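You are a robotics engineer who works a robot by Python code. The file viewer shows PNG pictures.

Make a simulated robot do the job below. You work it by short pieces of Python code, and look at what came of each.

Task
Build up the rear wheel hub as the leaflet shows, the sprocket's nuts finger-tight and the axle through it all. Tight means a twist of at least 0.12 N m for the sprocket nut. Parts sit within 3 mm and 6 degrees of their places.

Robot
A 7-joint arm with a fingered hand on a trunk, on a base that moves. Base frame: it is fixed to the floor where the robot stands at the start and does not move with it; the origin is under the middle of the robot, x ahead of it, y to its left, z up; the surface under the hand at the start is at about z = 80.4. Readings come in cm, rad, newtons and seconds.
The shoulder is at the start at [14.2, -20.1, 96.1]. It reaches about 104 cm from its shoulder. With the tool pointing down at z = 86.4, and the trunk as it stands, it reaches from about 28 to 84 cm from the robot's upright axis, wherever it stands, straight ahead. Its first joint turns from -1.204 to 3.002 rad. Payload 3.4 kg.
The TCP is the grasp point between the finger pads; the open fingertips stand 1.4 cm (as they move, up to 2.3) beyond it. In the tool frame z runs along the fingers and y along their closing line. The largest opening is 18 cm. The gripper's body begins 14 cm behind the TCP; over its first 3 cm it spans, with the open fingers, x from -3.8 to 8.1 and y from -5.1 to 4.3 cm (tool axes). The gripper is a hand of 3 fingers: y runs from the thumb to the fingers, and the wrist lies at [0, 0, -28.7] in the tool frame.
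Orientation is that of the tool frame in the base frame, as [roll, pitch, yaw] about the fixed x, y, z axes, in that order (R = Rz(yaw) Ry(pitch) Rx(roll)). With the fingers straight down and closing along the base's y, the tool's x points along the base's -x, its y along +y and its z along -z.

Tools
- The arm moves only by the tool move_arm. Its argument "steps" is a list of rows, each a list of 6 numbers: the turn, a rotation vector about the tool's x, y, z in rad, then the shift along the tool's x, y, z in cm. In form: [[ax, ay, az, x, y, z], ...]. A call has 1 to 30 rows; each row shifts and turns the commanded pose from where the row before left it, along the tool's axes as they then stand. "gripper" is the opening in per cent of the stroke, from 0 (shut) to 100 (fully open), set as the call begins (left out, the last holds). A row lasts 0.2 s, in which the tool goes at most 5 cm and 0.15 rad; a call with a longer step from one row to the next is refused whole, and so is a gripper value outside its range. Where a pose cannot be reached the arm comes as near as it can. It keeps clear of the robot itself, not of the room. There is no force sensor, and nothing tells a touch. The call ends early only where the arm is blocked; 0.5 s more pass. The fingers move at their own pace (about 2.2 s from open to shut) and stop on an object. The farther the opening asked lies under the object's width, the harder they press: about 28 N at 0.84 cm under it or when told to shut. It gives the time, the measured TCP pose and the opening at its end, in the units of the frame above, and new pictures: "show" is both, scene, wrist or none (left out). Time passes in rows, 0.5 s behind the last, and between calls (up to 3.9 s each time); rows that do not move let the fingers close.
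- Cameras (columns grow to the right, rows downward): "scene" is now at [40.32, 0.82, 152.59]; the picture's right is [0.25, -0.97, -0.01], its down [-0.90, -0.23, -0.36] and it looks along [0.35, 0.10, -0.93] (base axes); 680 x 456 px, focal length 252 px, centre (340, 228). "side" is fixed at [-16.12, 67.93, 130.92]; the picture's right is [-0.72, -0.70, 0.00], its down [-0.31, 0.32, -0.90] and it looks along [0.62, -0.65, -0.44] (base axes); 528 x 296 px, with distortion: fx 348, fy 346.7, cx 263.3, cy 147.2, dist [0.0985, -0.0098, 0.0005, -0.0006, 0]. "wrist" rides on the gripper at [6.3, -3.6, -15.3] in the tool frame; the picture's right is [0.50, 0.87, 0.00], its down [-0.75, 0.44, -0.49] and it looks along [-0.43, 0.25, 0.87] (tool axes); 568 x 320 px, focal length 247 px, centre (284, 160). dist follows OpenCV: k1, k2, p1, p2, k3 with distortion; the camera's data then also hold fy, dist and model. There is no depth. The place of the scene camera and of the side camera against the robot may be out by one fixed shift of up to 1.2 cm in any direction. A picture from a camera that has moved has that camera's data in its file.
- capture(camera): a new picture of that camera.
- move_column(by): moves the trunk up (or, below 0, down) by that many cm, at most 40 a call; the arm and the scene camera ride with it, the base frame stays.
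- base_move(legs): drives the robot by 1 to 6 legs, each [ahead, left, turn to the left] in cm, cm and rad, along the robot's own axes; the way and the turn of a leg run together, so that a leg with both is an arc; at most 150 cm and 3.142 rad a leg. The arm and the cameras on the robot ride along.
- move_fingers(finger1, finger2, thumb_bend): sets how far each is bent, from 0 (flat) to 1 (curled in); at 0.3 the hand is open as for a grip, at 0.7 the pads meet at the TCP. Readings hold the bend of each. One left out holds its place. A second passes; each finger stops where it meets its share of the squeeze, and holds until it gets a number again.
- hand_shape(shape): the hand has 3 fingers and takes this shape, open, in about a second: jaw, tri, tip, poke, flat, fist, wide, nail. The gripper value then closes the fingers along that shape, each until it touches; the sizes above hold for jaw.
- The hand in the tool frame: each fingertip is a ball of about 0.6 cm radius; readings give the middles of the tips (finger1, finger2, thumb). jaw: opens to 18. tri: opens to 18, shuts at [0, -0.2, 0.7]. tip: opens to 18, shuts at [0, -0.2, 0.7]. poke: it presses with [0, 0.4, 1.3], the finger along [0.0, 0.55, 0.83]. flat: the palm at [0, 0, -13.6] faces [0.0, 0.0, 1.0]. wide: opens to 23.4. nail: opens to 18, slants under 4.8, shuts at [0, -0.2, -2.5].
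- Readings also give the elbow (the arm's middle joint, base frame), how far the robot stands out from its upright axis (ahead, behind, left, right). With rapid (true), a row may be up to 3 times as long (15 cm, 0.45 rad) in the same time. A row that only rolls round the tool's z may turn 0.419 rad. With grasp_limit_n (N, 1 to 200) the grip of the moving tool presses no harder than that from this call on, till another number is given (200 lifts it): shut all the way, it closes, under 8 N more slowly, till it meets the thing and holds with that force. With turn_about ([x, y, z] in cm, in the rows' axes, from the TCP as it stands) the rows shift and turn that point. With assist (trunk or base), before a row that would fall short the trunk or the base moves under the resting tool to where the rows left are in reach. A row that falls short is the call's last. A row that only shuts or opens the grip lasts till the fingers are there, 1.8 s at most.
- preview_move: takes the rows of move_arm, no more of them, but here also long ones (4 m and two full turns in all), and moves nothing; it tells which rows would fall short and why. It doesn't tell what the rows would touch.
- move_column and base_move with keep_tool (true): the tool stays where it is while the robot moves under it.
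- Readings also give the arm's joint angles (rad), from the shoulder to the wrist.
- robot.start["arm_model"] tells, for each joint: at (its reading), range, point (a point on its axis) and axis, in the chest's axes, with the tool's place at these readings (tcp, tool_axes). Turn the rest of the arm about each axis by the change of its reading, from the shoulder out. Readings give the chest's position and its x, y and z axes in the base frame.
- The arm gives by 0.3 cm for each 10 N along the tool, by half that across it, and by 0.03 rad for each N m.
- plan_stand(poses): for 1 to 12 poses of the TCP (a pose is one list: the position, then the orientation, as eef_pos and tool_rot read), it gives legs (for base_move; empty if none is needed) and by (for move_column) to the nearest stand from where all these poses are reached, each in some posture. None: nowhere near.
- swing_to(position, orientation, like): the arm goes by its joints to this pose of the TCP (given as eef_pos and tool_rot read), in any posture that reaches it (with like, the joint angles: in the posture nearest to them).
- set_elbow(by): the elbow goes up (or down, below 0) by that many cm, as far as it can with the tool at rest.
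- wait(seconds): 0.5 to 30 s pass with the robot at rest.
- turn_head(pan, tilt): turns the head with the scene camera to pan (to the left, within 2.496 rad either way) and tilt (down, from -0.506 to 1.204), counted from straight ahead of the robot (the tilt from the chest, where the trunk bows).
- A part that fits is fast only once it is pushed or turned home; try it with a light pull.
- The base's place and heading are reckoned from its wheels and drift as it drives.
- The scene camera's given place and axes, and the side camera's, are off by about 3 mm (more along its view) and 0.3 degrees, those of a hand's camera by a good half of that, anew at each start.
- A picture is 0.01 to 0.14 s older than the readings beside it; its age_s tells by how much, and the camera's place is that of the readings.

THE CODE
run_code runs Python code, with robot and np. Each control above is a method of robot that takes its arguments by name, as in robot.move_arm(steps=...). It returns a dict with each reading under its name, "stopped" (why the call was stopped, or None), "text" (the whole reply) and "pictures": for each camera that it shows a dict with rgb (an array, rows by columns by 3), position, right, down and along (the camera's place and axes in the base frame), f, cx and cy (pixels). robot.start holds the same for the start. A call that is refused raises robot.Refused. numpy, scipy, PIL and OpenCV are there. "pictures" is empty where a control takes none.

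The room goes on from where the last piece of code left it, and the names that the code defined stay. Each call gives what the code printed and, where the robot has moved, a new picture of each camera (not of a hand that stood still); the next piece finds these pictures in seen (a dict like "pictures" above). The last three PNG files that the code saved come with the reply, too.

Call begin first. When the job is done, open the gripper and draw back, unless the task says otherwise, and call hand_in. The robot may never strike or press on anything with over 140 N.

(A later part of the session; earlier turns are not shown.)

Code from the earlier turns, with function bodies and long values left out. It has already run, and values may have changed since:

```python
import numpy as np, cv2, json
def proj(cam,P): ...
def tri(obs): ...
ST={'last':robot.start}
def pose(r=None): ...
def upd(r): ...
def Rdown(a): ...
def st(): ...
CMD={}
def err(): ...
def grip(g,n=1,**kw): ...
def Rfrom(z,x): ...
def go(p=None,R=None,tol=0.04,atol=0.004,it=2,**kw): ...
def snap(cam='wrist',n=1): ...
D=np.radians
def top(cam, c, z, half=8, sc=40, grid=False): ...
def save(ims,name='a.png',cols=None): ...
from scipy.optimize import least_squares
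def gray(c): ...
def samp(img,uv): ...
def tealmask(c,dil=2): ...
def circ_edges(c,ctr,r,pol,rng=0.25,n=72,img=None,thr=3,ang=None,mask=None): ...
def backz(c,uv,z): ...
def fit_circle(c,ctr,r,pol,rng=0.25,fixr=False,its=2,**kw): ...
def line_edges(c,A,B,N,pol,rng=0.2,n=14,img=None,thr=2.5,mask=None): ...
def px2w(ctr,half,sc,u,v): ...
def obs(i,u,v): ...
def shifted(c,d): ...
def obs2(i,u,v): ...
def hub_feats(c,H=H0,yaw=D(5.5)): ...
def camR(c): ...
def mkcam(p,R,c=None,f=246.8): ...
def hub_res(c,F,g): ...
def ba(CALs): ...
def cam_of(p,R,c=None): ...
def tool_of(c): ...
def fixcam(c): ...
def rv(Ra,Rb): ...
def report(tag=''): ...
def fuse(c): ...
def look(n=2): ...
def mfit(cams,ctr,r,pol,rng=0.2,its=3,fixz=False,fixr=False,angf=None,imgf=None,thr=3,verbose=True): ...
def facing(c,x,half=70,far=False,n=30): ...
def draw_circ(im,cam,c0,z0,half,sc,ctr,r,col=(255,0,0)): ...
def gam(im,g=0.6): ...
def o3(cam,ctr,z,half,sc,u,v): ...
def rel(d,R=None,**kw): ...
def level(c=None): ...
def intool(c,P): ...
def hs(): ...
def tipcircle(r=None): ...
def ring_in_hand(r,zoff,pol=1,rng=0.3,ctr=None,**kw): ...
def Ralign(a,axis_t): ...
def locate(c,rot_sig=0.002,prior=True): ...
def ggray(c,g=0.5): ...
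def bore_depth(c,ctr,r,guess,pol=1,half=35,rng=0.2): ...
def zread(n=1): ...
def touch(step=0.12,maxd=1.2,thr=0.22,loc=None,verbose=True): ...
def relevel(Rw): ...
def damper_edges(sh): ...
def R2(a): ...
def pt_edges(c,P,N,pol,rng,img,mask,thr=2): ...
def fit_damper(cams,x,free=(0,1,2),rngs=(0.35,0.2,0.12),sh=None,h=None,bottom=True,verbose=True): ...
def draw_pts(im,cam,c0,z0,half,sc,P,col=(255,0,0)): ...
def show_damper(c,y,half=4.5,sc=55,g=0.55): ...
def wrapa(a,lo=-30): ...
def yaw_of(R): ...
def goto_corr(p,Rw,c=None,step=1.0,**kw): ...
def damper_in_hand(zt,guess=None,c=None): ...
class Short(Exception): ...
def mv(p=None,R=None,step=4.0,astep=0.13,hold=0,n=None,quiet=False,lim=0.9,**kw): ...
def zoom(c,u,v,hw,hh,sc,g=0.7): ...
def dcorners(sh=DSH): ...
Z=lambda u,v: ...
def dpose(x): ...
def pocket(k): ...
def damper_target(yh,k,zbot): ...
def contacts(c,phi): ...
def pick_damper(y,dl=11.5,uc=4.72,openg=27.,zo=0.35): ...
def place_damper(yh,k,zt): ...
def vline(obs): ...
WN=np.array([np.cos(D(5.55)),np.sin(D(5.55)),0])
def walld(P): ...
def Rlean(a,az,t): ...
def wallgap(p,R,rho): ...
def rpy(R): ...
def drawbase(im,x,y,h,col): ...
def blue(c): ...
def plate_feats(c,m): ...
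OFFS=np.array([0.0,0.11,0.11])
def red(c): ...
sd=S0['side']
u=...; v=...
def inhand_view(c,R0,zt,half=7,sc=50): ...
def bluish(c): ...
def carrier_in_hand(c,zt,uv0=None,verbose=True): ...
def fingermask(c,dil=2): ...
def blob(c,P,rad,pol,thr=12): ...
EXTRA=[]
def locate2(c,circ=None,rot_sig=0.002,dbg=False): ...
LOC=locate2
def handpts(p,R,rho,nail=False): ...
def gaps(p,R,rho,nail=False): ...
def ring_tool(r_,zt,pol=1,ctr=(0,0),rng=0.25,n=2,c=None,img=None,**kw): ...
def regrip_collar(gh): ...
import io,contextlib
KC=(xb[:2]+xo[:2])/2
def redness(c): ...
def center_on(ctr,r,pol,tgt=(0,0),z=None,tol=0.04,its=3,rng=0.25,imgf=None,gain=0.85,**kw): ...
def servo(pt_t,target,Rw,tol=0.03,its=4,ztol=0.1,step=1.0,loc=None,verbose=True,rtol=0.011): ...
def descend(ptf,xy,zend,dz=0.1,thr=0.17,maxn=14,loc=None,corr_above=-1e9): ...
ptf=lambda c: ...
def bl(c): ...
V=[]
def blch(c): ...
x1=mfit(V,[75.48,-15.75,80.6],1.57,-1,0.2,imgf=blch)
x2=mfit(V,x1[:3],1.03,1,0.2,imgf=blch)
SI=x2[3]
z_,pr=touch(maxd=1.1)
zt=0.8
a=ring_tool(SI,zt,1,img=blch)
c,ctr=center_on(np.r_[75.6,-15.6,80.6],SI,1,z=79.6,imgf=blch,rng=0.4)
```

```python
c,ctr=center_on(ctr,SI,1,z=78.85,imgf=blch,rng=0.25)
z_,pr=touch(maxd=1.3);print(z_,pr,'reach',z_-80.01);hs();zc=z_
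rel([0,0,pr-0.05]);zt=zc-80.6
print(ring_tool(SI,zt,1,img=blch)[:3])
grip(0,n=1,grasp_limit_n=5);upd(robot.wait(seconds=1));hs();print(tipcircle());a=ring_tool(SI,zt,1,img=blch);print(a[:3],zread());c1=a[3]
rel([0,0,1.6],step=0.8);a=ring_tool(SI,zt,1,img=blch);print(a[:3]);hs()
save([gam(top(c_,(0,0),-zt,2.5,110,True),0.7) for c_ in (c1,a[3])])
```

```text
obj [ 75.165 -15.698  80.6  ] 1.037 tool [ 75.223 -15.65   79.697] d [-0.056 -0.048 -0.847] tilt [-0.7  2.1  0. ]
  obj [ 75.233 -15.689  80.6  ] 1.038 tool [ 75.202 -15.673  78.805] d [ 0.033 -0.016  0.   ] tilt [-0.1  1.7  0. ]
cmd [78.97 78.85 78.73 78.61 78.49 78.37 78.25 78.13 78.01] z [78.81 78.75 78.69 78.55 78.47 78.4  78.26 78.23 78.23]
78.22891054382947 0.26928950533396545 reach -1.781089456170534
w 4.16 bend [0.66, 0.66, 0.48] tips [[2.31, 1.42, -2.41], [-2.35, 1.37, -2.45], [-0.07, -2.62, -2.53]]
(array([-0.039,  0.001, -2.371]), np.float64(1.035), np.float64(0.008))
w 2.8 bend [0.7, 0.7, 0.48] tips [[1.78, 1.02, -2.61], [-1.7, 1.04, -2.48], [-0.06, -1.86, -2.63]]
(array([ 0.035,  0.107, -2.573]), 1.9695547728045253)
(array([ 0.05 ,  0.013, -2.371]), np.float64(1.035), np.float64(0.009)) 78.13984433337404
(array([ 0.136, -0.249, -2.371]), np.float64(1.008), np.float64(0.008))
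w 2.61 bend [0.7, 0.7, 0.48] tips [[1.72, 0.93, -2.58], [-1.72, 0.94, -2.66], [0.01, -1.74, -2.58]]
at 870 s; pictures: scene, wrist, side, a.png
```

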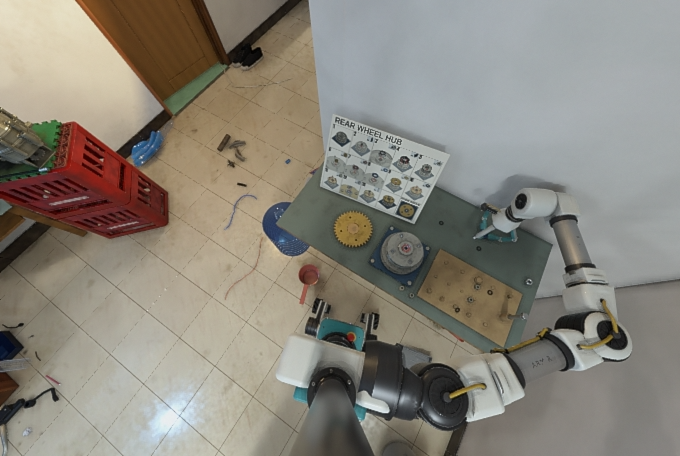

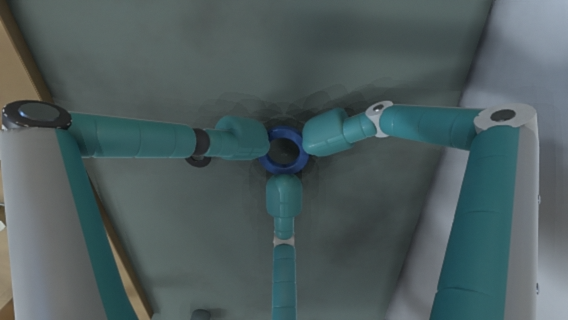

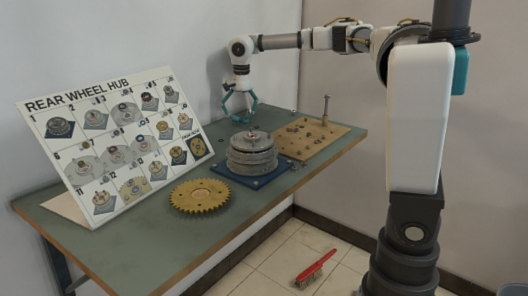

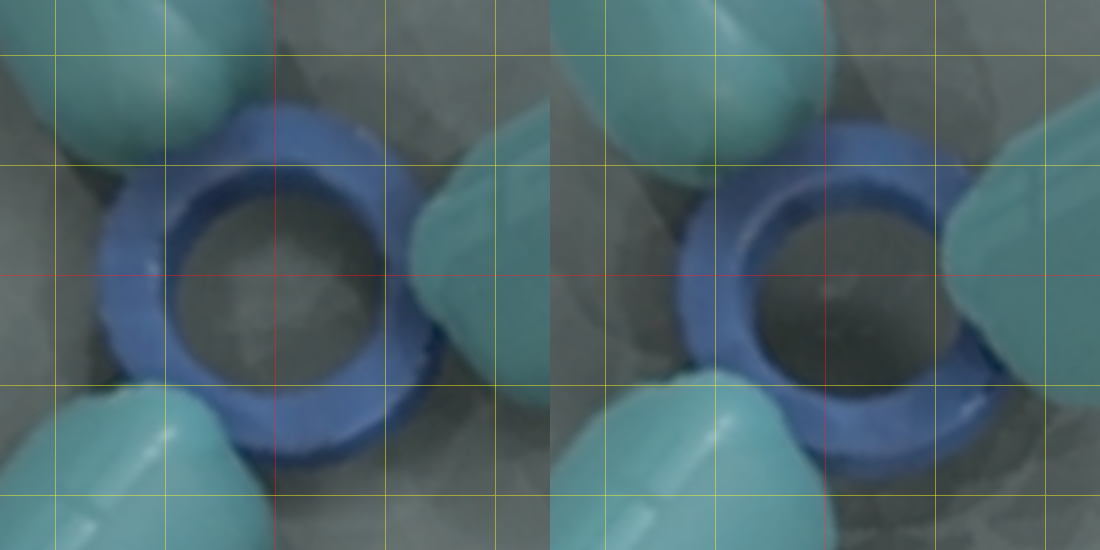

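```python
def ring6(c,r_,P0,pol,img,rng=0.25,n=72):
    """centre and tilt of a ring of known radius, in the upright tool frame (Rdown(0))"""
    cc=cam_of(np.zeros(3),Rdown(0),c);m=tealmask(cc,3)
    x=np.r_[P0,0,0].astype(float)
    f0=fit_circle(cc,x[:3],r_,pol,rng,its=3,img=img(cc),mask=m,n=n);uv=f0[2]
    def res(x):
        nrm=np.array([x[3],x[4],1.]);d=cc['along']+((uv[:,0:1]-284)/246.8)*cc['right']+((uv[:,1:2]-160)/246.8)*cc['down']
        t=((x[:3]-cc['position'])@nrm)/(d@nrm);return np.linalg.norm(cc['position']+d*t[:,None]-x[:3],axis=1)-r_
    s=least_squares(lambda x:np.r_[res(x)/0.015,x[3:]/0.3],np.r_[f0[0],0,0],loss='soft_l1')
    return s.x[:3],np.degrees(s.x[3:]).round(1),len(uv),np.median(np.abs(res(s.x))).round(3)
print(ring6(c1,1.04,[0,0,2.37],1,blch))
for i in range(2):
    c=snap(n=2);print(ring6(c,1.04,[-0.13,-0.25,2.37],1,blch),ring6(c,1.57,[-0.13,-0.25,2.37],-1,blch));hs();upd(robot.wait(seconds=1.0))
sd=snap('side',4);u,v=proj(sd,pose()[0]+[0,0,2]);save([zoom(c,284,150,45,45,7),zoom(sd,u,v,15,15,21)])
```

```text
(array([-0.012,  0.034,  2.291]), array([-0.9,  0.2]), 65, np.float64(0.008))
(array([ 0.011, -0.179,  2.053]), array([ 1.7, -1.6]), 55, np.float64(0.009)) (array([-0.013, -0.209,  2.133]), array([ 2.2, -6.1]), 27, np.float64(0.007))
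w 2.61 bend [0.7, 0.7, 0.48] tips [[1.72, 0.93, -2.58], [-1.72, 0.94, -2.66], [0.01, -1.74, -2.58]]
Traceback (most recent call last):
  File "code111", line 14, in <module>
    c=snap(n=2);print(ring6(c,1.04,[-0.13,-0.25,2.37],1,blch),ring6(c,1.57,[-0.13,-0.25,2.37],-1,blch));hs();upd(robot.wait(seconds=1.0))
                      ~~~~~^^^^^^^^^^^^^^^^^^^^^^^^^^^^^^^^^^
  File "code111", line 6, in ring6
    f0=fit_circle(cc,x[:3],r_,pol,rng,its=3,img=img(cc),mask=m,n=n);uv=f0[2]
                                                                       ~~^^^
TypeError: 'NoneType' object is not subscriptable
at 871 s; pictures: scene, wrist, side
```

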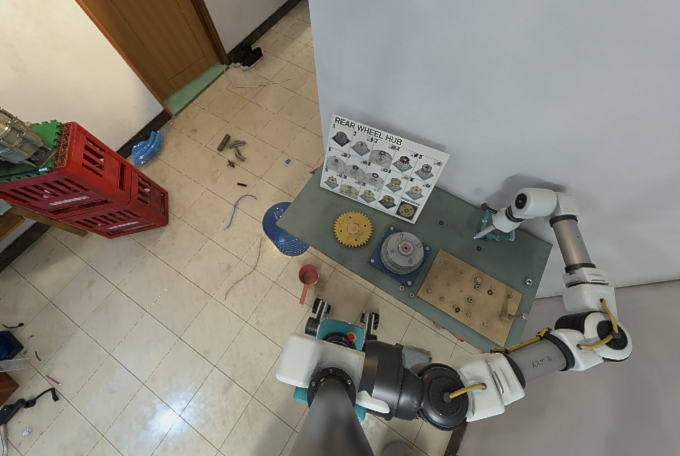

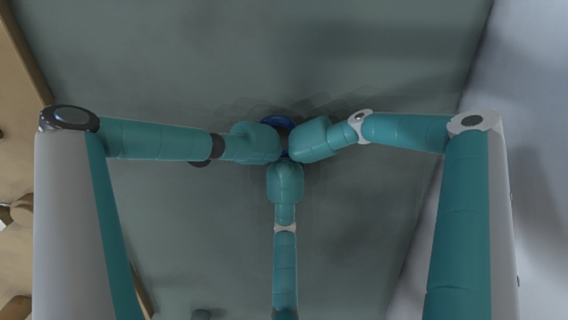

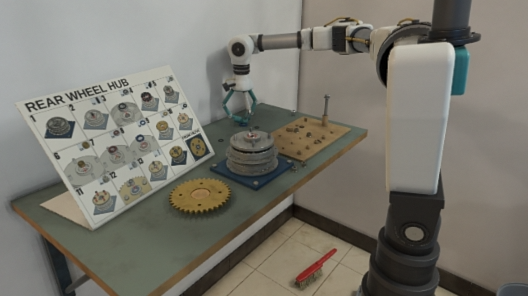

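```python
def quiet(f,*a,**k):
    with contextlib.redirect_stdout(io.StringIO()): return f(*a,**k)
def refind(P,r_,pol,imgf,R_=1.2):
    """coarse search for a level ring near P"""
    c=look();img=imgf(c);best=None;a=np.linspace(0,2*np.pi,24,endpoint=False);d=np.stack([np.cos(a),np.sin(a),0*a],-1)
    gx=np.arange(-R_,R_+0.01,0.1);X,Y=np.meshgrid(gx,gx);C=np.array(P,float)+np.stack([X,Y,0*X],-1)
    S=pol*(samp(img,proj(c,C[...,None,:]+d*(r_+0.12)))-samp(img,proj(c,C[...,None,:]+d*(r_-0.12))))
    sc=np.percentile(S,35,axis=-1);i=np.unravel_index(sc.argmax(),sc.shape);return C[i]
def seal_try(g,lim,pre=0.1,watch=3,lift=0.5):
    global ctr
    if ST['last']['width']<3.9:grip(23,n=4)
    rel([0,0,79.3-zread()]);ctr=refind(np.r_[ctr[:2],80.6],SI,1,blch)
    c,ctr=quiet(center_on,ctr,SI,1,z=78.6,imgf=blch,tol=0.05)
    z_,pr=quiet(touch,maxd=1.0);rel([0,0,pr-pre])
    grip(g,n=5,grasp_limit_n=lim);print('closed',ST['last']['width'],tipcircle(),ring6(snap(),1.04,[0,0,2.35],1,blch))
    rel([0,0,lift+pre],step=0.8,hold=0)
    for i in range(watch):
        try: print('  ',ST['last']['t'],ST['last']['width'],round(tipcircle()[1],2),ring6(snap(),1.04,[0,0,2.3],1,blch))
        except Exception as e: print('lost');break
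        upd(robot.wait(seconds=1.0))
seal_try(16.7,2)
```

```text
closed 3.25 (array([-0.03 ,  0.028, -2.593]), 2.138598974562177) (array([0.041, 0.019, 2.426]), array([-1.1,  0.2]), 72, np.float64(0.009))
   882.6 3.21 2.14 (array([0.073, 0.021, 2.342]), array([-0.8,  1. ]), 72, np.float64(0.005))
   883.6 3.21 2.14 (array([0.088, 0.028, 2.312]), array([-0.9,  0.4]), 72, np.float64(0.006))
   884.6 3.21 2.14 (array([0.088, 0.027, 2.313]), array([-1. , -0.1]), 72, np.float64(0.006))
at 886 s; pictures: scene, wrist, side
```

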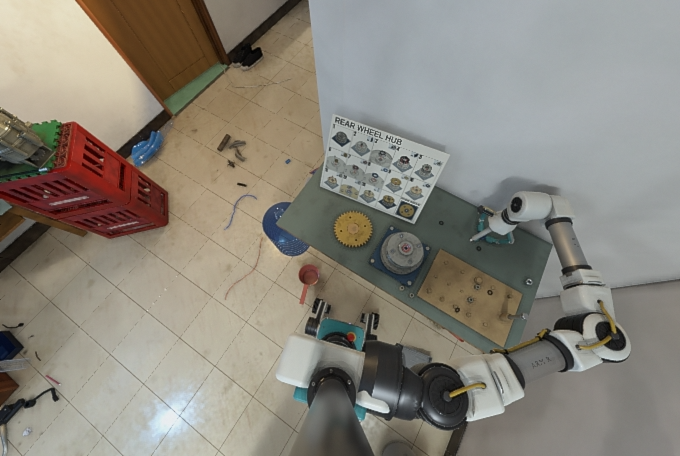

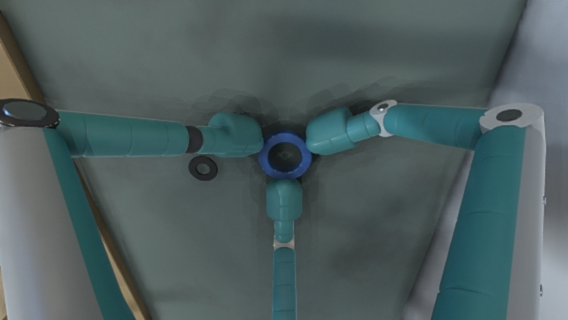

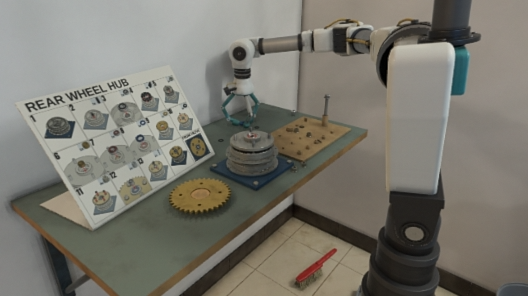

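```python
def held6(r_,z,pol,img,c=None,rng=0.25):
    x=ring6(c or snap(n=2),r_,[0,0,-z],pol,img,rng);return Rdown(0).T@x[0],x[1],x[2],x[3]
mv([68,-9,80.5],step=1.2,quiet=True);print(held6(1.04,-2.3,1,blch))
mv([63,-3,90.5],Rdown(D(200)),step=1.2,astep=0.08,quiet=True);print(held6(1.04,-2.3,1,blch))
mv(np.r_[KC,90.3],Rdown(D(157)),step=1.2,astep=0.08,hold=2,quiet=True);a=held6(1.04,-2.3,1,blch);print(a);hs()
zt=a[0][2]
ptf=lambda c:ring_tool(1.04,zt,1,img=blch,c=c,rng=0.2)[0]+[0,0,0.6]
HELD=[(a[0],1.75),(a[0]+[0,0,0.6],1.75)]
c=servo(a[0]+[0,0,0.6],np.r_[KC,91.0],Rdown(D(157)),tol=0.03,its=5,step=0.5)
print(held6(1.04,-2.3,1,blch,c));p,R=tool_of(c)
im=gam(top(c,KC,90.7,2.7,130),0.7);draw_circ(im,c,KC,90.7,2.7,130,np.r_[KC,90.7],1.63);draw_circ(im,c,KC,90.7,2.7,130,p+R@ptf(c),1.58,(0,255,0));save(im)
```

```text
(array([-0.031, -0.035, -2.44 ]), array([ 0.1, -1.1]), 72, np.float64(0.008))
(array([ 0.036, -0.05 , -2.615]), array([0.3, 0.8]), 72, np.float64(0.014))
(array([-0.01,  0.01, -2.49]), array([-1.1,  1. ]), 71, np.float64(0.012))
w 3.12 bend [0.69, 0.69, 0.48] tips [[1.79, 1.15, -2.56], [-1.96, 0.95, -2.59], [0.03, -2.11, -2.63]]
  at [48.255  6.025 92.179] d [ 0.065 -0.291 -1.179] rot [-4.3  2.7  0.6]
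  at [48.359  5.786 91.072] d [-0.039 -0.052 -0.072] rot [-4.3  0.9 -0.9]
  at [48.354  5.745 91.042] d [-0.034 -0.011 -0.042] rot [-4.7  1.8 -0.8]
  at [48.353  5.747 91.05 ] d [-0.033 -0.013 -0.05 ] rot [-3.4  1.5 -0.7]
  at [48.342  5.689 90.939] d [-0.022  0.045  0.061] rot [-5.   1.7 -0.4]
(array([-0.101,  0.052, -2.372]), array([3.1, 1.3]), 71, np.float64(0.018))
at 897 s; pictures: scene, wrist, side, a.png
```

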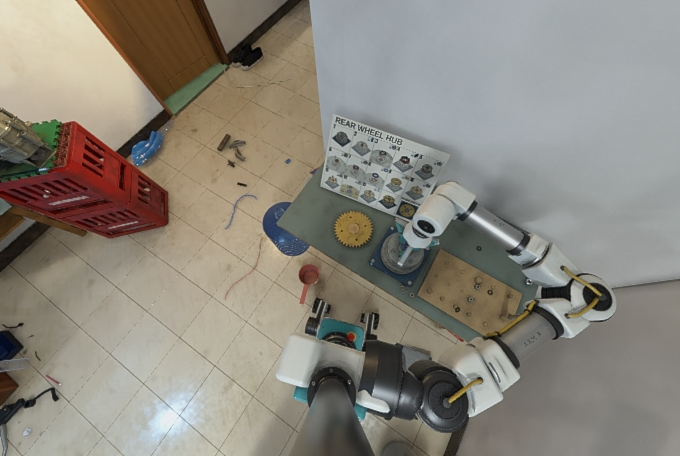

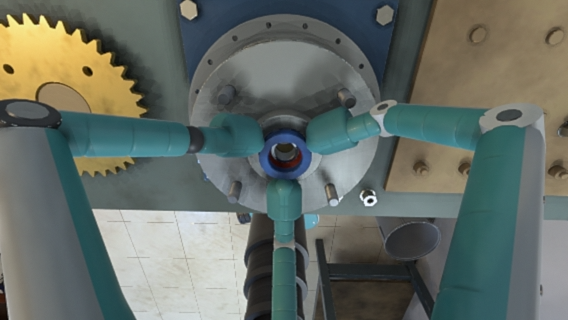

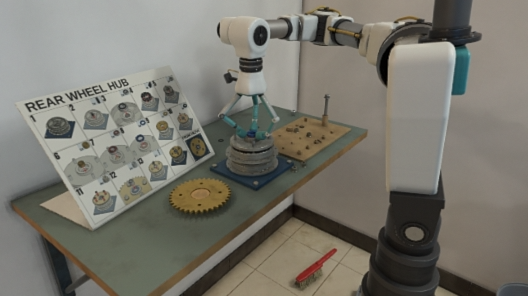

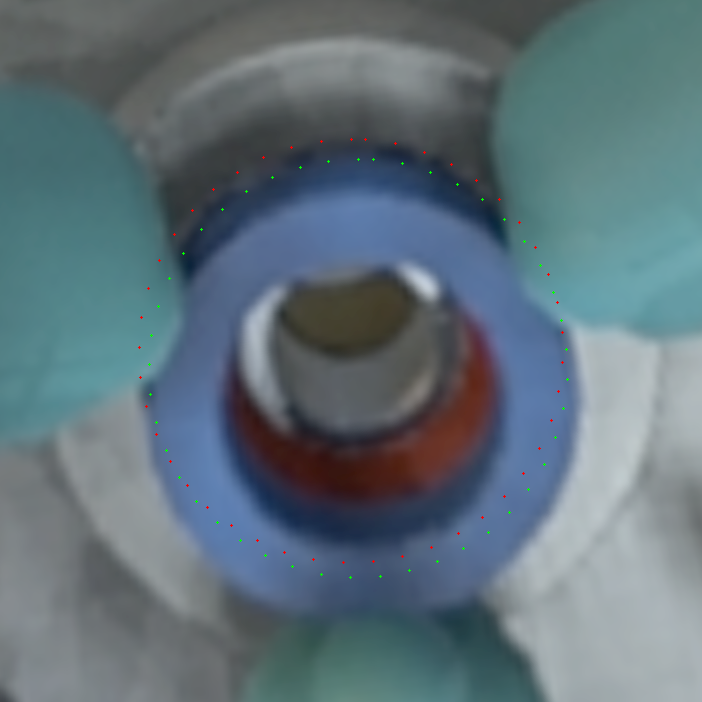

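```python
def blue2(c):
    im=c['rgb'].astype(np.float32);return im[...,2]-im[...,0]
zt=-2.42
ptf=lambda c:(ring_tool(1.04,zt,1,img=blch,c=c,rng=0.2)[0]+ring_tool(1.04,zt,1,img=blue2,c=c,rng=0.2,ang=D(np.linspace(-100,100,40))+D(30))[0])/2+[0,0,0.6]
print(ring_tool(1.04,zt,1,img=blch,c=c,rng=0.2)[:3],ptf(c))
c,pr=descend(ptf,KC,90.4,corr_above=90.6,dz=0.08,thr=0.14)
hs();p,R=tool_of(c);im=gam(top(c,KC,90.7,2.7,100),0.7);draw_circ(im,c,KC,90.7,2.7,100,np.r_[KC,90.7],1.63)
rel([0,0,max(0,pr-0.05)]);grip(20.5,n=3);grip(25,n=2);rel([0,0,2.0]);HELD=[]
CIRC=[(np.r_[KC,90.7],2.381,-1)]
V=[LOC(snap(n=2))]
mv(np.r_[KC,90.5],Rdown(D(250)),hold=2,quiet=True);V.append(LOC(snap(n=2)))
x=mfit(V,np.r_[KC,91.1],1.04,1,0.3,imgf=blch)
save([im]+[gam(top(c_,KC,91.1,2.7,100,False),0.7) for c_ in V])
```

```text
(array([-0.073,  0.037, -2.42 ]), np.float64(1.029), np.float64(0.019)) [ 0.063 -0.038 -1.82 ]
  P [48.435  5.706 90.864] d [-0.115  0.028] tcp 89.04 lag 0.0
  P [48.39   5.735 90.881] d [-0.07  -0.001] tcp 89.06 lag 0.1
  P [48.059  5.698 90.742] d [0.261 0.036] tcp 88.92 lag 0.04
  P [48.306  5.727 90.666] d [0.014 0.007] tcp 88.85 lag 0.04
  P [48.35   5.753 90.638] d [-0.03  -0.019] tcp 88.82 lag 0.09
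  P [48.337  5.742 90.63 ] d [-0.017 -0.008] tcp 88.81 lag 0.17
w 3.13 bend [0.69, 0.69, 0.48] tips [[1.79, 1.15, -2.56], [-1.96, 0.95, -2.59], [0.01, -2.1, -2.59]]
[48.222  5.708 91.192  1.032] n [69, 70] med 0.019
at 908 s; pictures: scene, wrist, side, a.png
```

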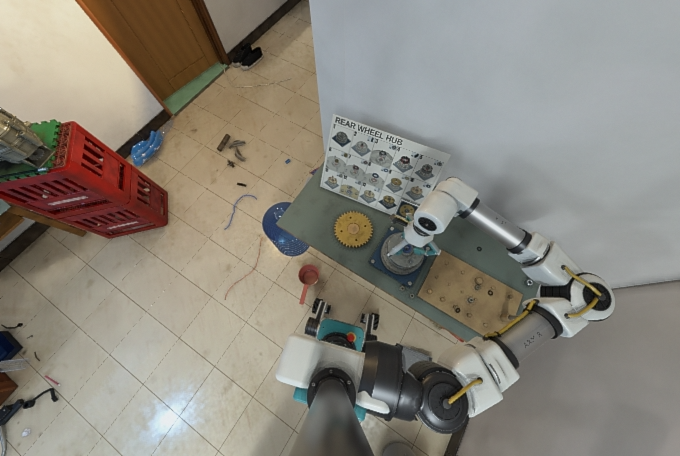

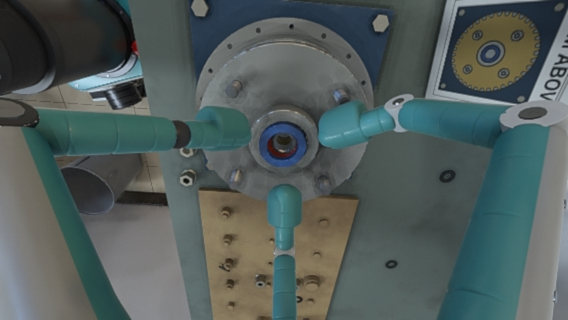

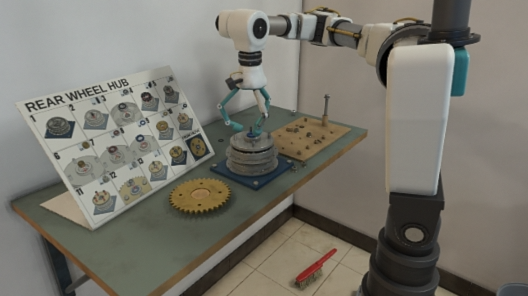

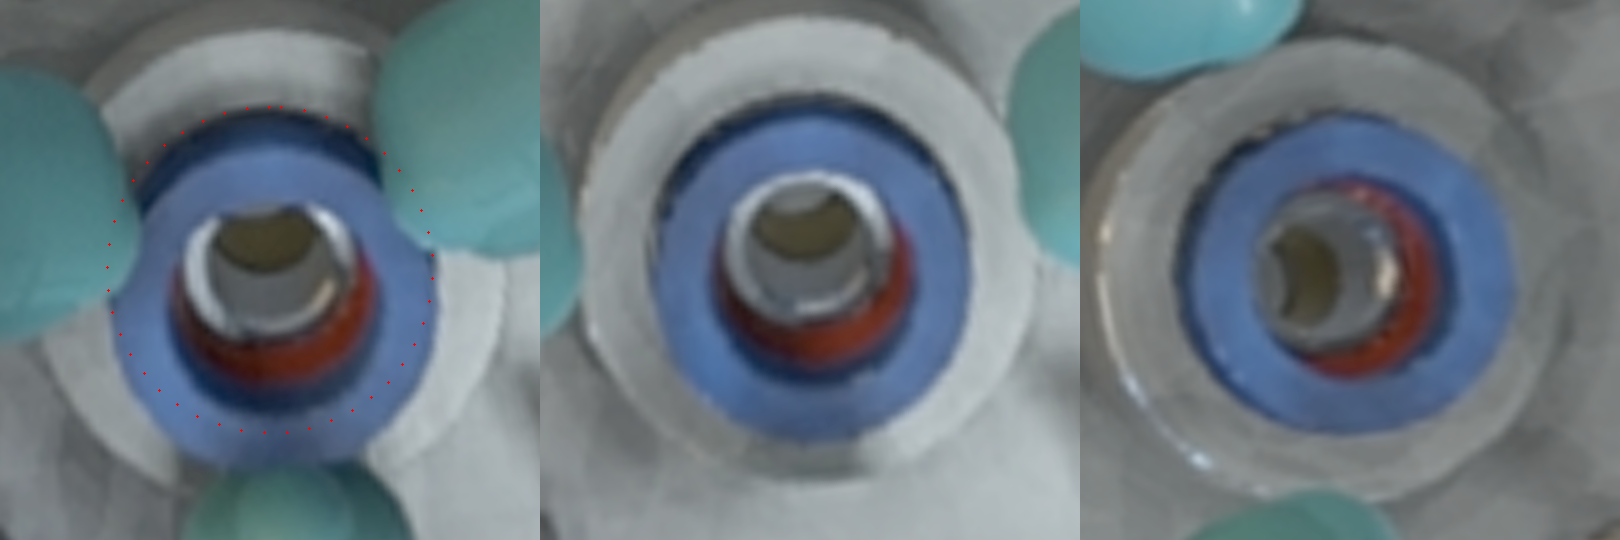

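```python
def ring6w(cams,r_,P0,pol,imgf,rng=0.25,fixr=False):
    """world centre, tilt and radius of a ring from several views"""
    E=[]
    for c in cams:
        f=fit_circle(c,P0,r_,pol,rng,its=3,img=imgf(c),mask=tealmask(c,3));E.append(f[2])
    def res(x):
        o=[]
        for cc,uv in zip(cams,E):
            nrm=np.array([x[3],x[4],1.]);d=cc['along']+((uv[:,0:1]-284)/246.8)*cc['right']+((uv[:,1:2]-160)/246.8)*cc['down']
            t=((x[:3]-cc['position'])@nrm)/(d@nrm);o.append(np.linalg.norm(cc['position']+d*t[:,None]-x[:3],axis=1)-(r_ if fixr else x[5]))
        return np.concatenate(o)
    s=least_squares(lambda x:np.r_[res(x)/0.015,x[3:5]/0.5],np.r_[P0,0,0,r_],loss='soft_l1')
    return s.x[:3],np.degrees(s.x[3:5]).round(1),s.x[5].round(3),np.median(np.abs(res(s.x))).round(3)
print(ring6w(V,1.04,x[:3],1,blch),ring6w(V,1.57,x[:3],-1,blue2))
grip(8,n=5)
c=servo(np.zeros(3),np.r_[x[:2],89.75],Rdown(D(250)),tol=0.05,its=3,ztol=0.15)
z_,pr=touch(step=0.1,maxd=0.9,thr=0.13,loc=LOC);print(z_,pr,'top',z_+1.78)
ux=np.r_[KC-x[:2],0];ux/=np.linalg.norm(ux)
for d in (0.12,0.12):
    rel(ux*d,step=0.06);print(tool_of(LOC(snap()))[0])
rel([0,0,-0.2],step=0.1);print(tool_of(LOC(snap()))[0],CMD['p'])
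rel([0,0,2.0],step=0.5);grip(26,n=4)
V=[LOC(snap(n=2))]
for a in (157,60):
    mv(np.r_[KC,90.8],Rdown(D(a)),hold=2,quiet=True);V.append(LOC(snap(n=2)))
print(KC,ring6w(V,1.04,np.r_[KC,91.1],1,blch),ring6w(V,1.57,np.r_[KC,91.1],-1,blue2))
save([gam(top(c_,KC,91.1,2.7,100,False),0.7) for c_ in V])
```

```text
(array([48.223,  5.713, 91.2  ]), array([0.1, 1.2]), np.float64(1.027), np.float64(0.019)) (array([48.236,  5.713, 91.101]), array([1. , 0.8]), np.float64(1.596), np.float64(0.015))
  at [48.412  5.99  90.66 ] d [-0.19  -0.282 -0.91 ] rot [-2.5 -1.   2.5]
  at [48.211  5.709 89.739] d [ 0.01  -0.001  0.011] rot [-2.6 -1.2  2.6]
cmd [89.59 89.49 89.39 89.29 89.19 89.09 88.99 88.89] z [89.74 89.61 89.51 89.47 89.38 89.27 89.25 89.25]
89.24546422675988 0.20898355434086113 top 91.02546422675988
[48.23   5.821 89.266]
[48.373  5.786 89.344]
[48.313  5.808 89.292] [48.362  5.514 88.69 ]
[48.32   5.734] (array([48.313,  5.731, 91.116]), array([ 0.3, -0.9]), np.float64(1.045), np.float64(0.017)) (array([48.316,  5.728, 91.062]), array([-1. , -0.2]), np.float64(1.599), np.float64(0.014))
at 927 s; pictures: scene, wrist, side, a.png
```

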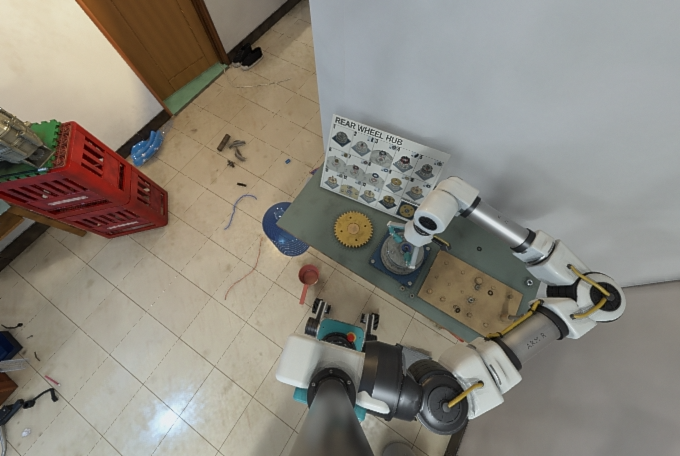

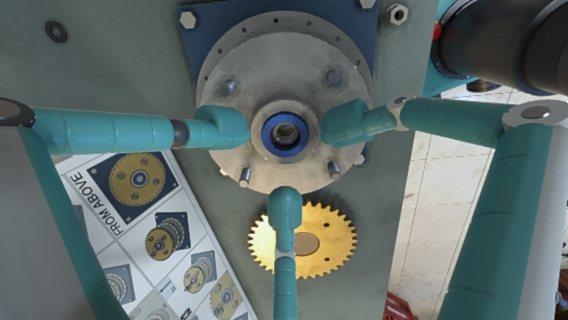

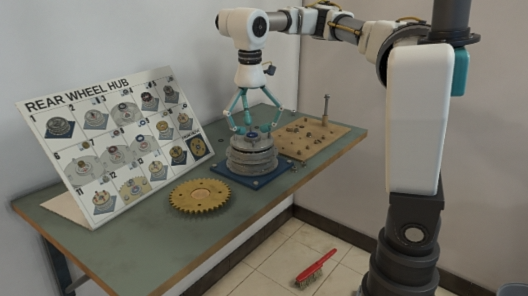

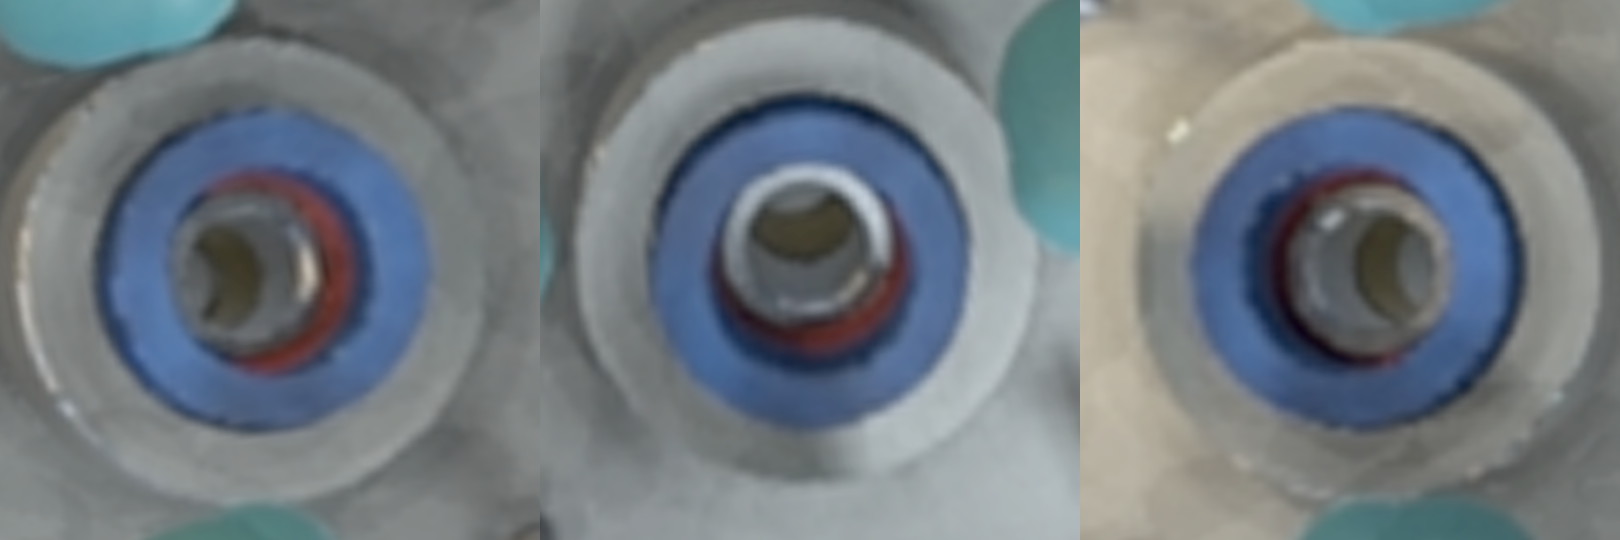

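```python
rel([0,0,7]);upd(robot.hand_shape(shape='tri'));upd(robot.wait(seconds=1));
CIRC=[(np.r_[KC,90.7],2.381,-1)]
SVW=[]
for a in (60,150,240):
    mv(np.r_[KC,92.8],Rdown(D(a)),hold=2,quiet=True);SVW.append(LOC(snap(n=3)))
mv([47,16,95],quiet=True)
PV=[]
for a in (240,150,60):
    print(gaps([46.4,26.1,88],Rdown(D(a)),9.6))
    mv([46.4,26.1,88],Rdown(D(a)),hold=2,quiet=True);PV.append(look())
save([gam(top(c_,(46.4,26.1),82.3,8.5,30,True),0.9) for c_ in PV])
save([gam(top(c_,KC,91.25,6,42,True),0.9) for c_ in SVW],'b.png')
```

```text
{'leaf': np.float64(5.2), 'wall': np.float64(26.0), 'axle': np.float64(48.2)}
{'leaf': np.float64(7.5), 'wall': np.float64(26.5), 'axle': np.float64(49.4)}
{'leaf': np.float64(7.1), 'wall': np.float64(27.0), 'axle': np.float64(50.6)}
at 947 s; pictures: scene, wrist, side, a.png, b.png
```

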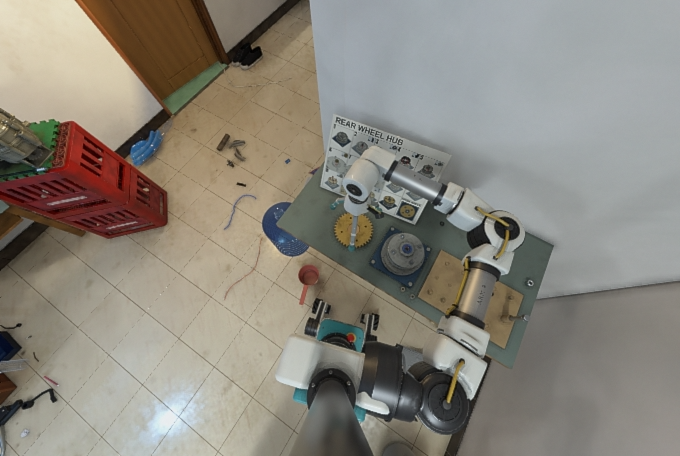

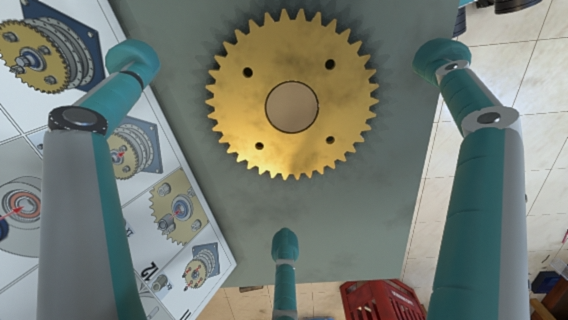

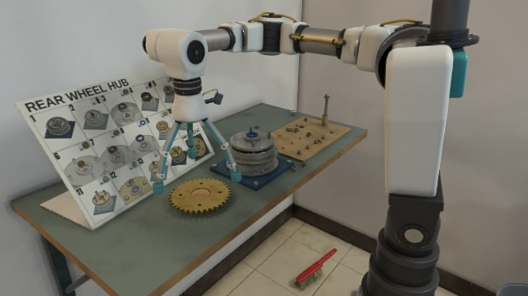

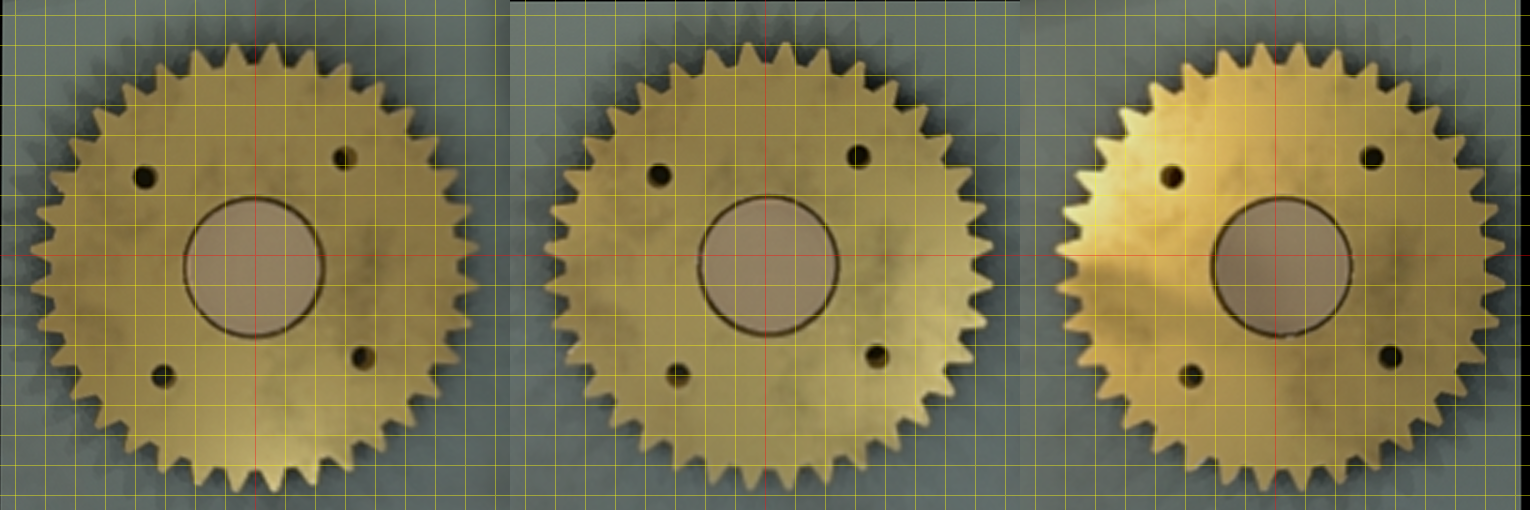

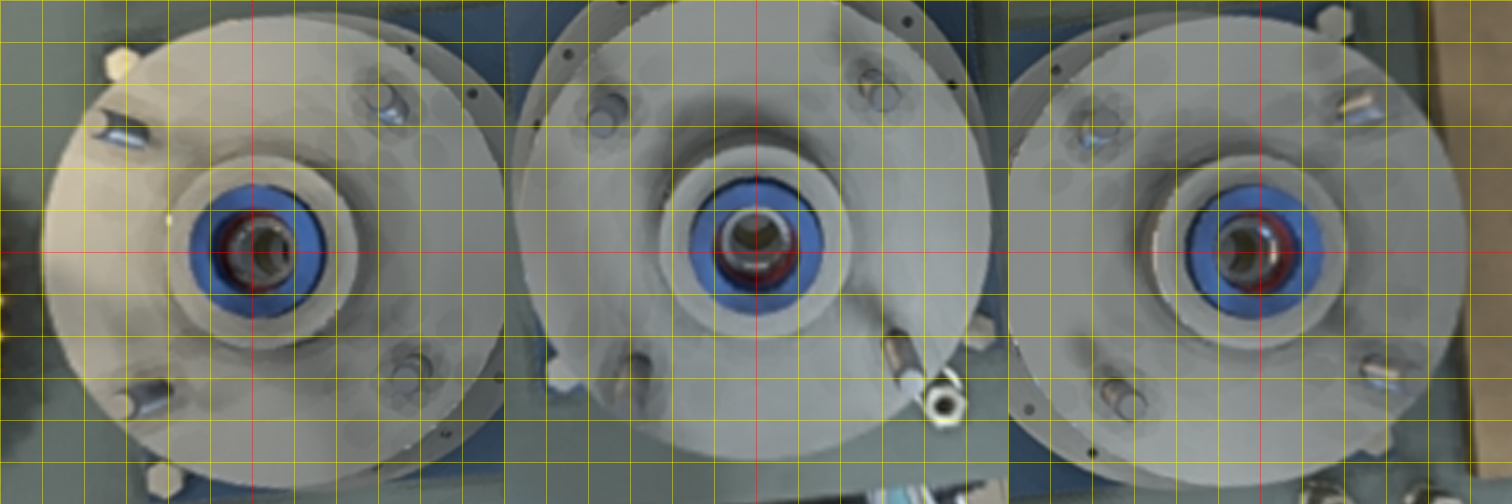

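```python
print(CIRC,EXTRA,HELD,OFFS)
st();hs()
```

```text
[(array([48.32 ,  5.734, 90.7  ]), 2.381, -1)] [] [] [0.   0.11 0.11]
t 947.1 pos [46.55, 26.19, 87.92] rot [3.14, 0.001, -2.092] w 18.0 tri q [1.714, 0.337, -1.541, 1.642, -1.548, 1.607, 2.225] trunk [-25.5, 28.7]
w 18.0 bend [0.3, 0.3, 0.3] tips [[8.36, 4.88, 0.65], [-8.39, 4.88, 0.78], [-0.01, -9.59, 0.63]]
at 947 s; pictures: none, as the robot has not moved
```

```python
print(len(PV),len(SVW))
save([top(c,(46.0,26.0),82.25,8.5,30) for c in PV],'a.png')
save([top(c,KC,91.25,6,42) for c in SVW],'b.png')
save([c['rgb'] for c in PV],'c.png',cols=2)
```

```text
3 3
at 947 s; pictures: a.png, b.png, c.png
```

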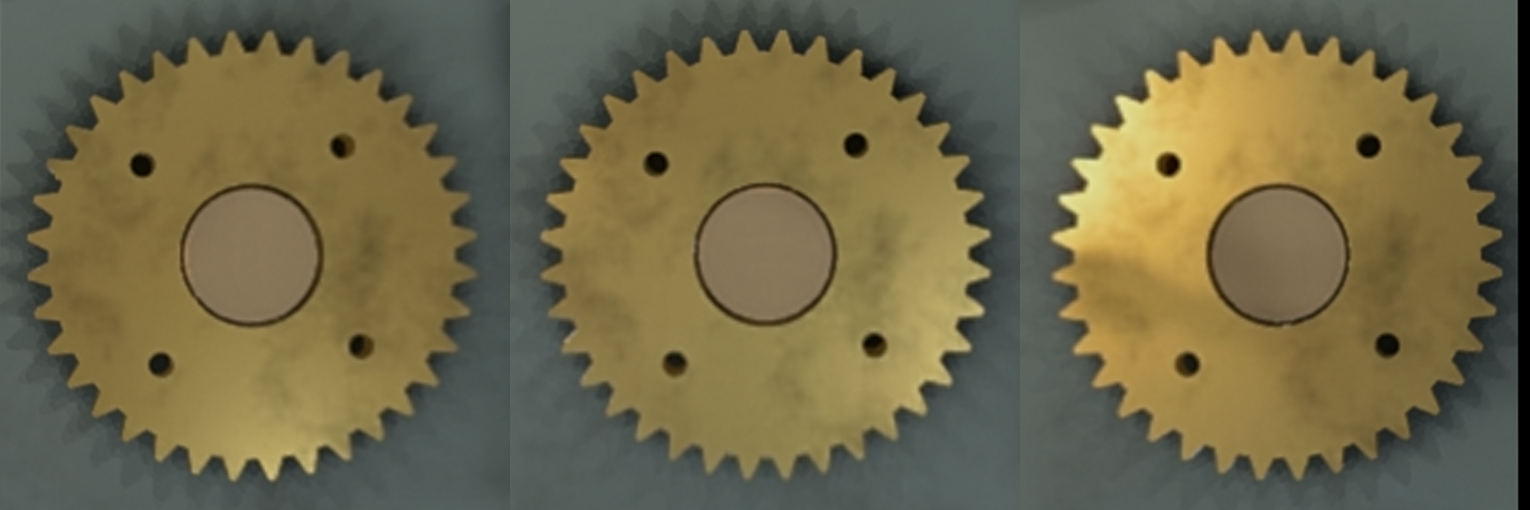

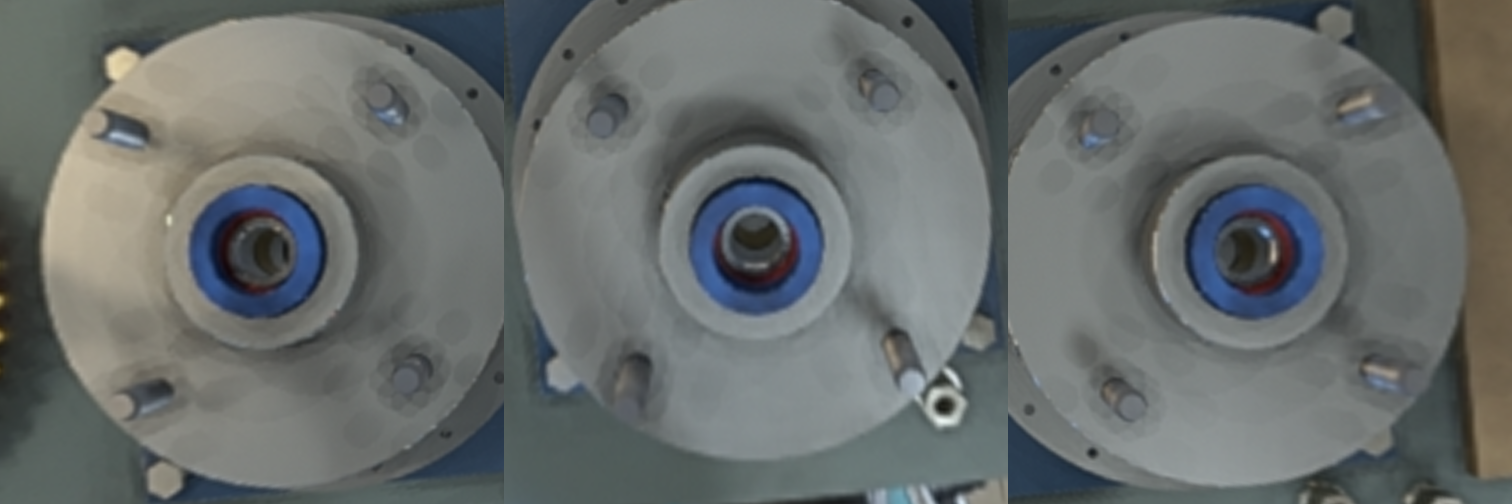

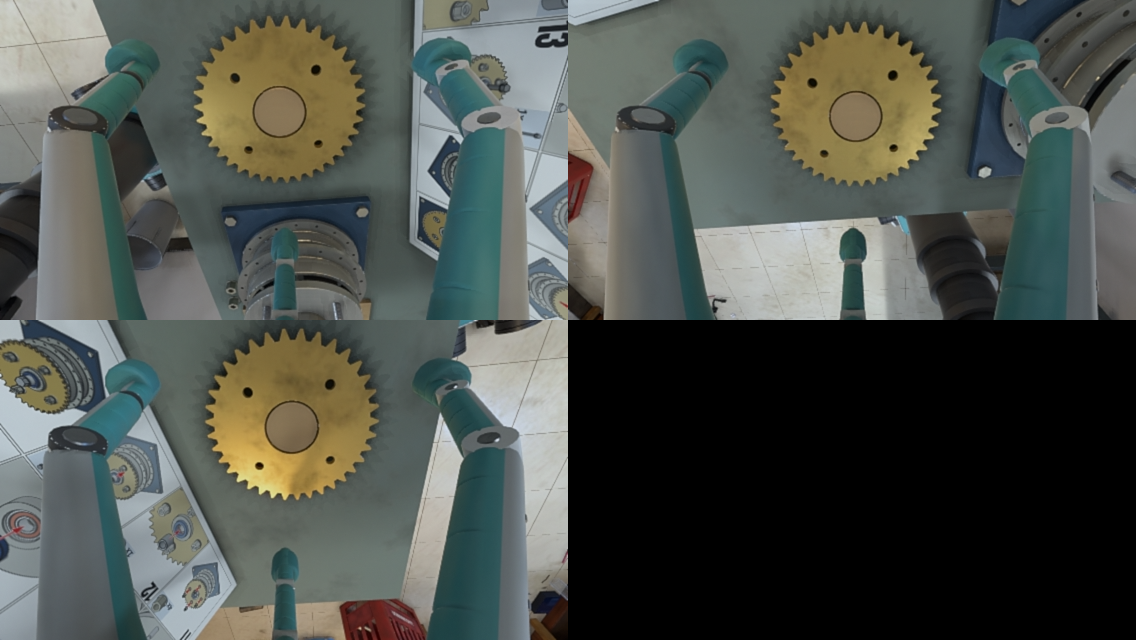

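```python
def yel(c):
    a=c['rgb'].astype(np.float32);return a[...,0]-a[...,2]
def redc(c): return c['rgb'][...,0].astype(np.float32)
SC=np.array([46.0,26.0,82.25])
x=mfit(PV,SC,2.42,1,0.15,imgf=redc);print('bore',x)
SC=x[:3].copy()
Hs=[]
for k in range(4):
    a=D(50.3+90*k);h=SC+4.75*np.array([np.cos(a),np.sin(a),0])
    y=mfit(PV,h,0.43,1,0.25,imgf=redc);Hs.append(y)
Hs=np.array(Hs);m=Hs[:,:3].mean(0);print('mean',m)
for y in Hs: d=y[:2]-m[:2];print(np.hypot(*d).round(3),np.degrees(np.arctan2(d[1],d[0])).round(2)%90)
# studs
obs={0:[(0,108,123),(1,604-504,122),(2,1103-1008,123)],1:[(0,127,404),(1,630-504,385),(2,1131-1008,404)],2:[(0,408,374),(1,910-504,378)],3:[(0,381,97),(1,883-504,95)]}
for k,o in obs.items():
    print(k,tri(*[o3(SVW[i],KC,91.25,6,42,u,v) for i,u,v in o]) if False else tri([o3(SVW[i],KC,91.25,6,42,u,v) for i,u,v in o]))
```

```text
[45.965 25.995 81.966  2.421] n [72, 72, 72] med 0.016
bore [45.965 25.995 81.966  2.421]
[49.017 29.683 82.017  0.406] n [72, 72, 72] med 0.019
[42.272 29.052 81.994  0.408] n [72, 72, 72] med 0.019
[42.901 22.304 81.994  0.41 ] n [72, 72, 72] med 0.021
[49.652 22.941 82.021  0.405] n [72, 72, 72] med 0.019
mean [45.961 25.995 82.006]
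4.79 50.35
4.791 50.349999999999994
4.794 50.349999999999994
4.791 50.39
0 (array([51.414,  9.388, 90.963]), [array([0.4, 0.6]), array([ 0.2, -1. ]), array([-0.4,  0.3])])
1 (array([44.717,  8.805, 90.894]), [array([-1. , -1.2]), array([0. , 2.3]), array([ 1.2, -1.3])])
2 (array([45.389,  2.047, 91.3  ]), [array([0.5, 0.6]), array([ 0.4, -0.4])])
3 (array([52.036,  2.688, 91.135]), [array([0., 0.]), array([ 0., -0.])])
at 947 s; pictures: none, as the robot has not moved
```

```python
def stud_xy(k,az=50.4,r=4.79,c=None):
    c=KC if c is None else c;a=D(az+90*k);return np.array(c[:2])+r*np.array([np.cos(a),np.sin(a)])
ims=[]
for c in SVW:
    for k in range(4):
        s=stud_xy(k);im=top(c,s,91.1,1.5,110);im=cv2.normalize(im,None,0,255,cv2.NORM_MINMAX)
        n=im.shape[0];cv2.circle(im,(n//2,n//2),int(0.4*110),(255,0,0),1)
        ims.append(im)
save(ims,'a.png',cols=4)
```

```text
at 947 s; pictures: a.png
```

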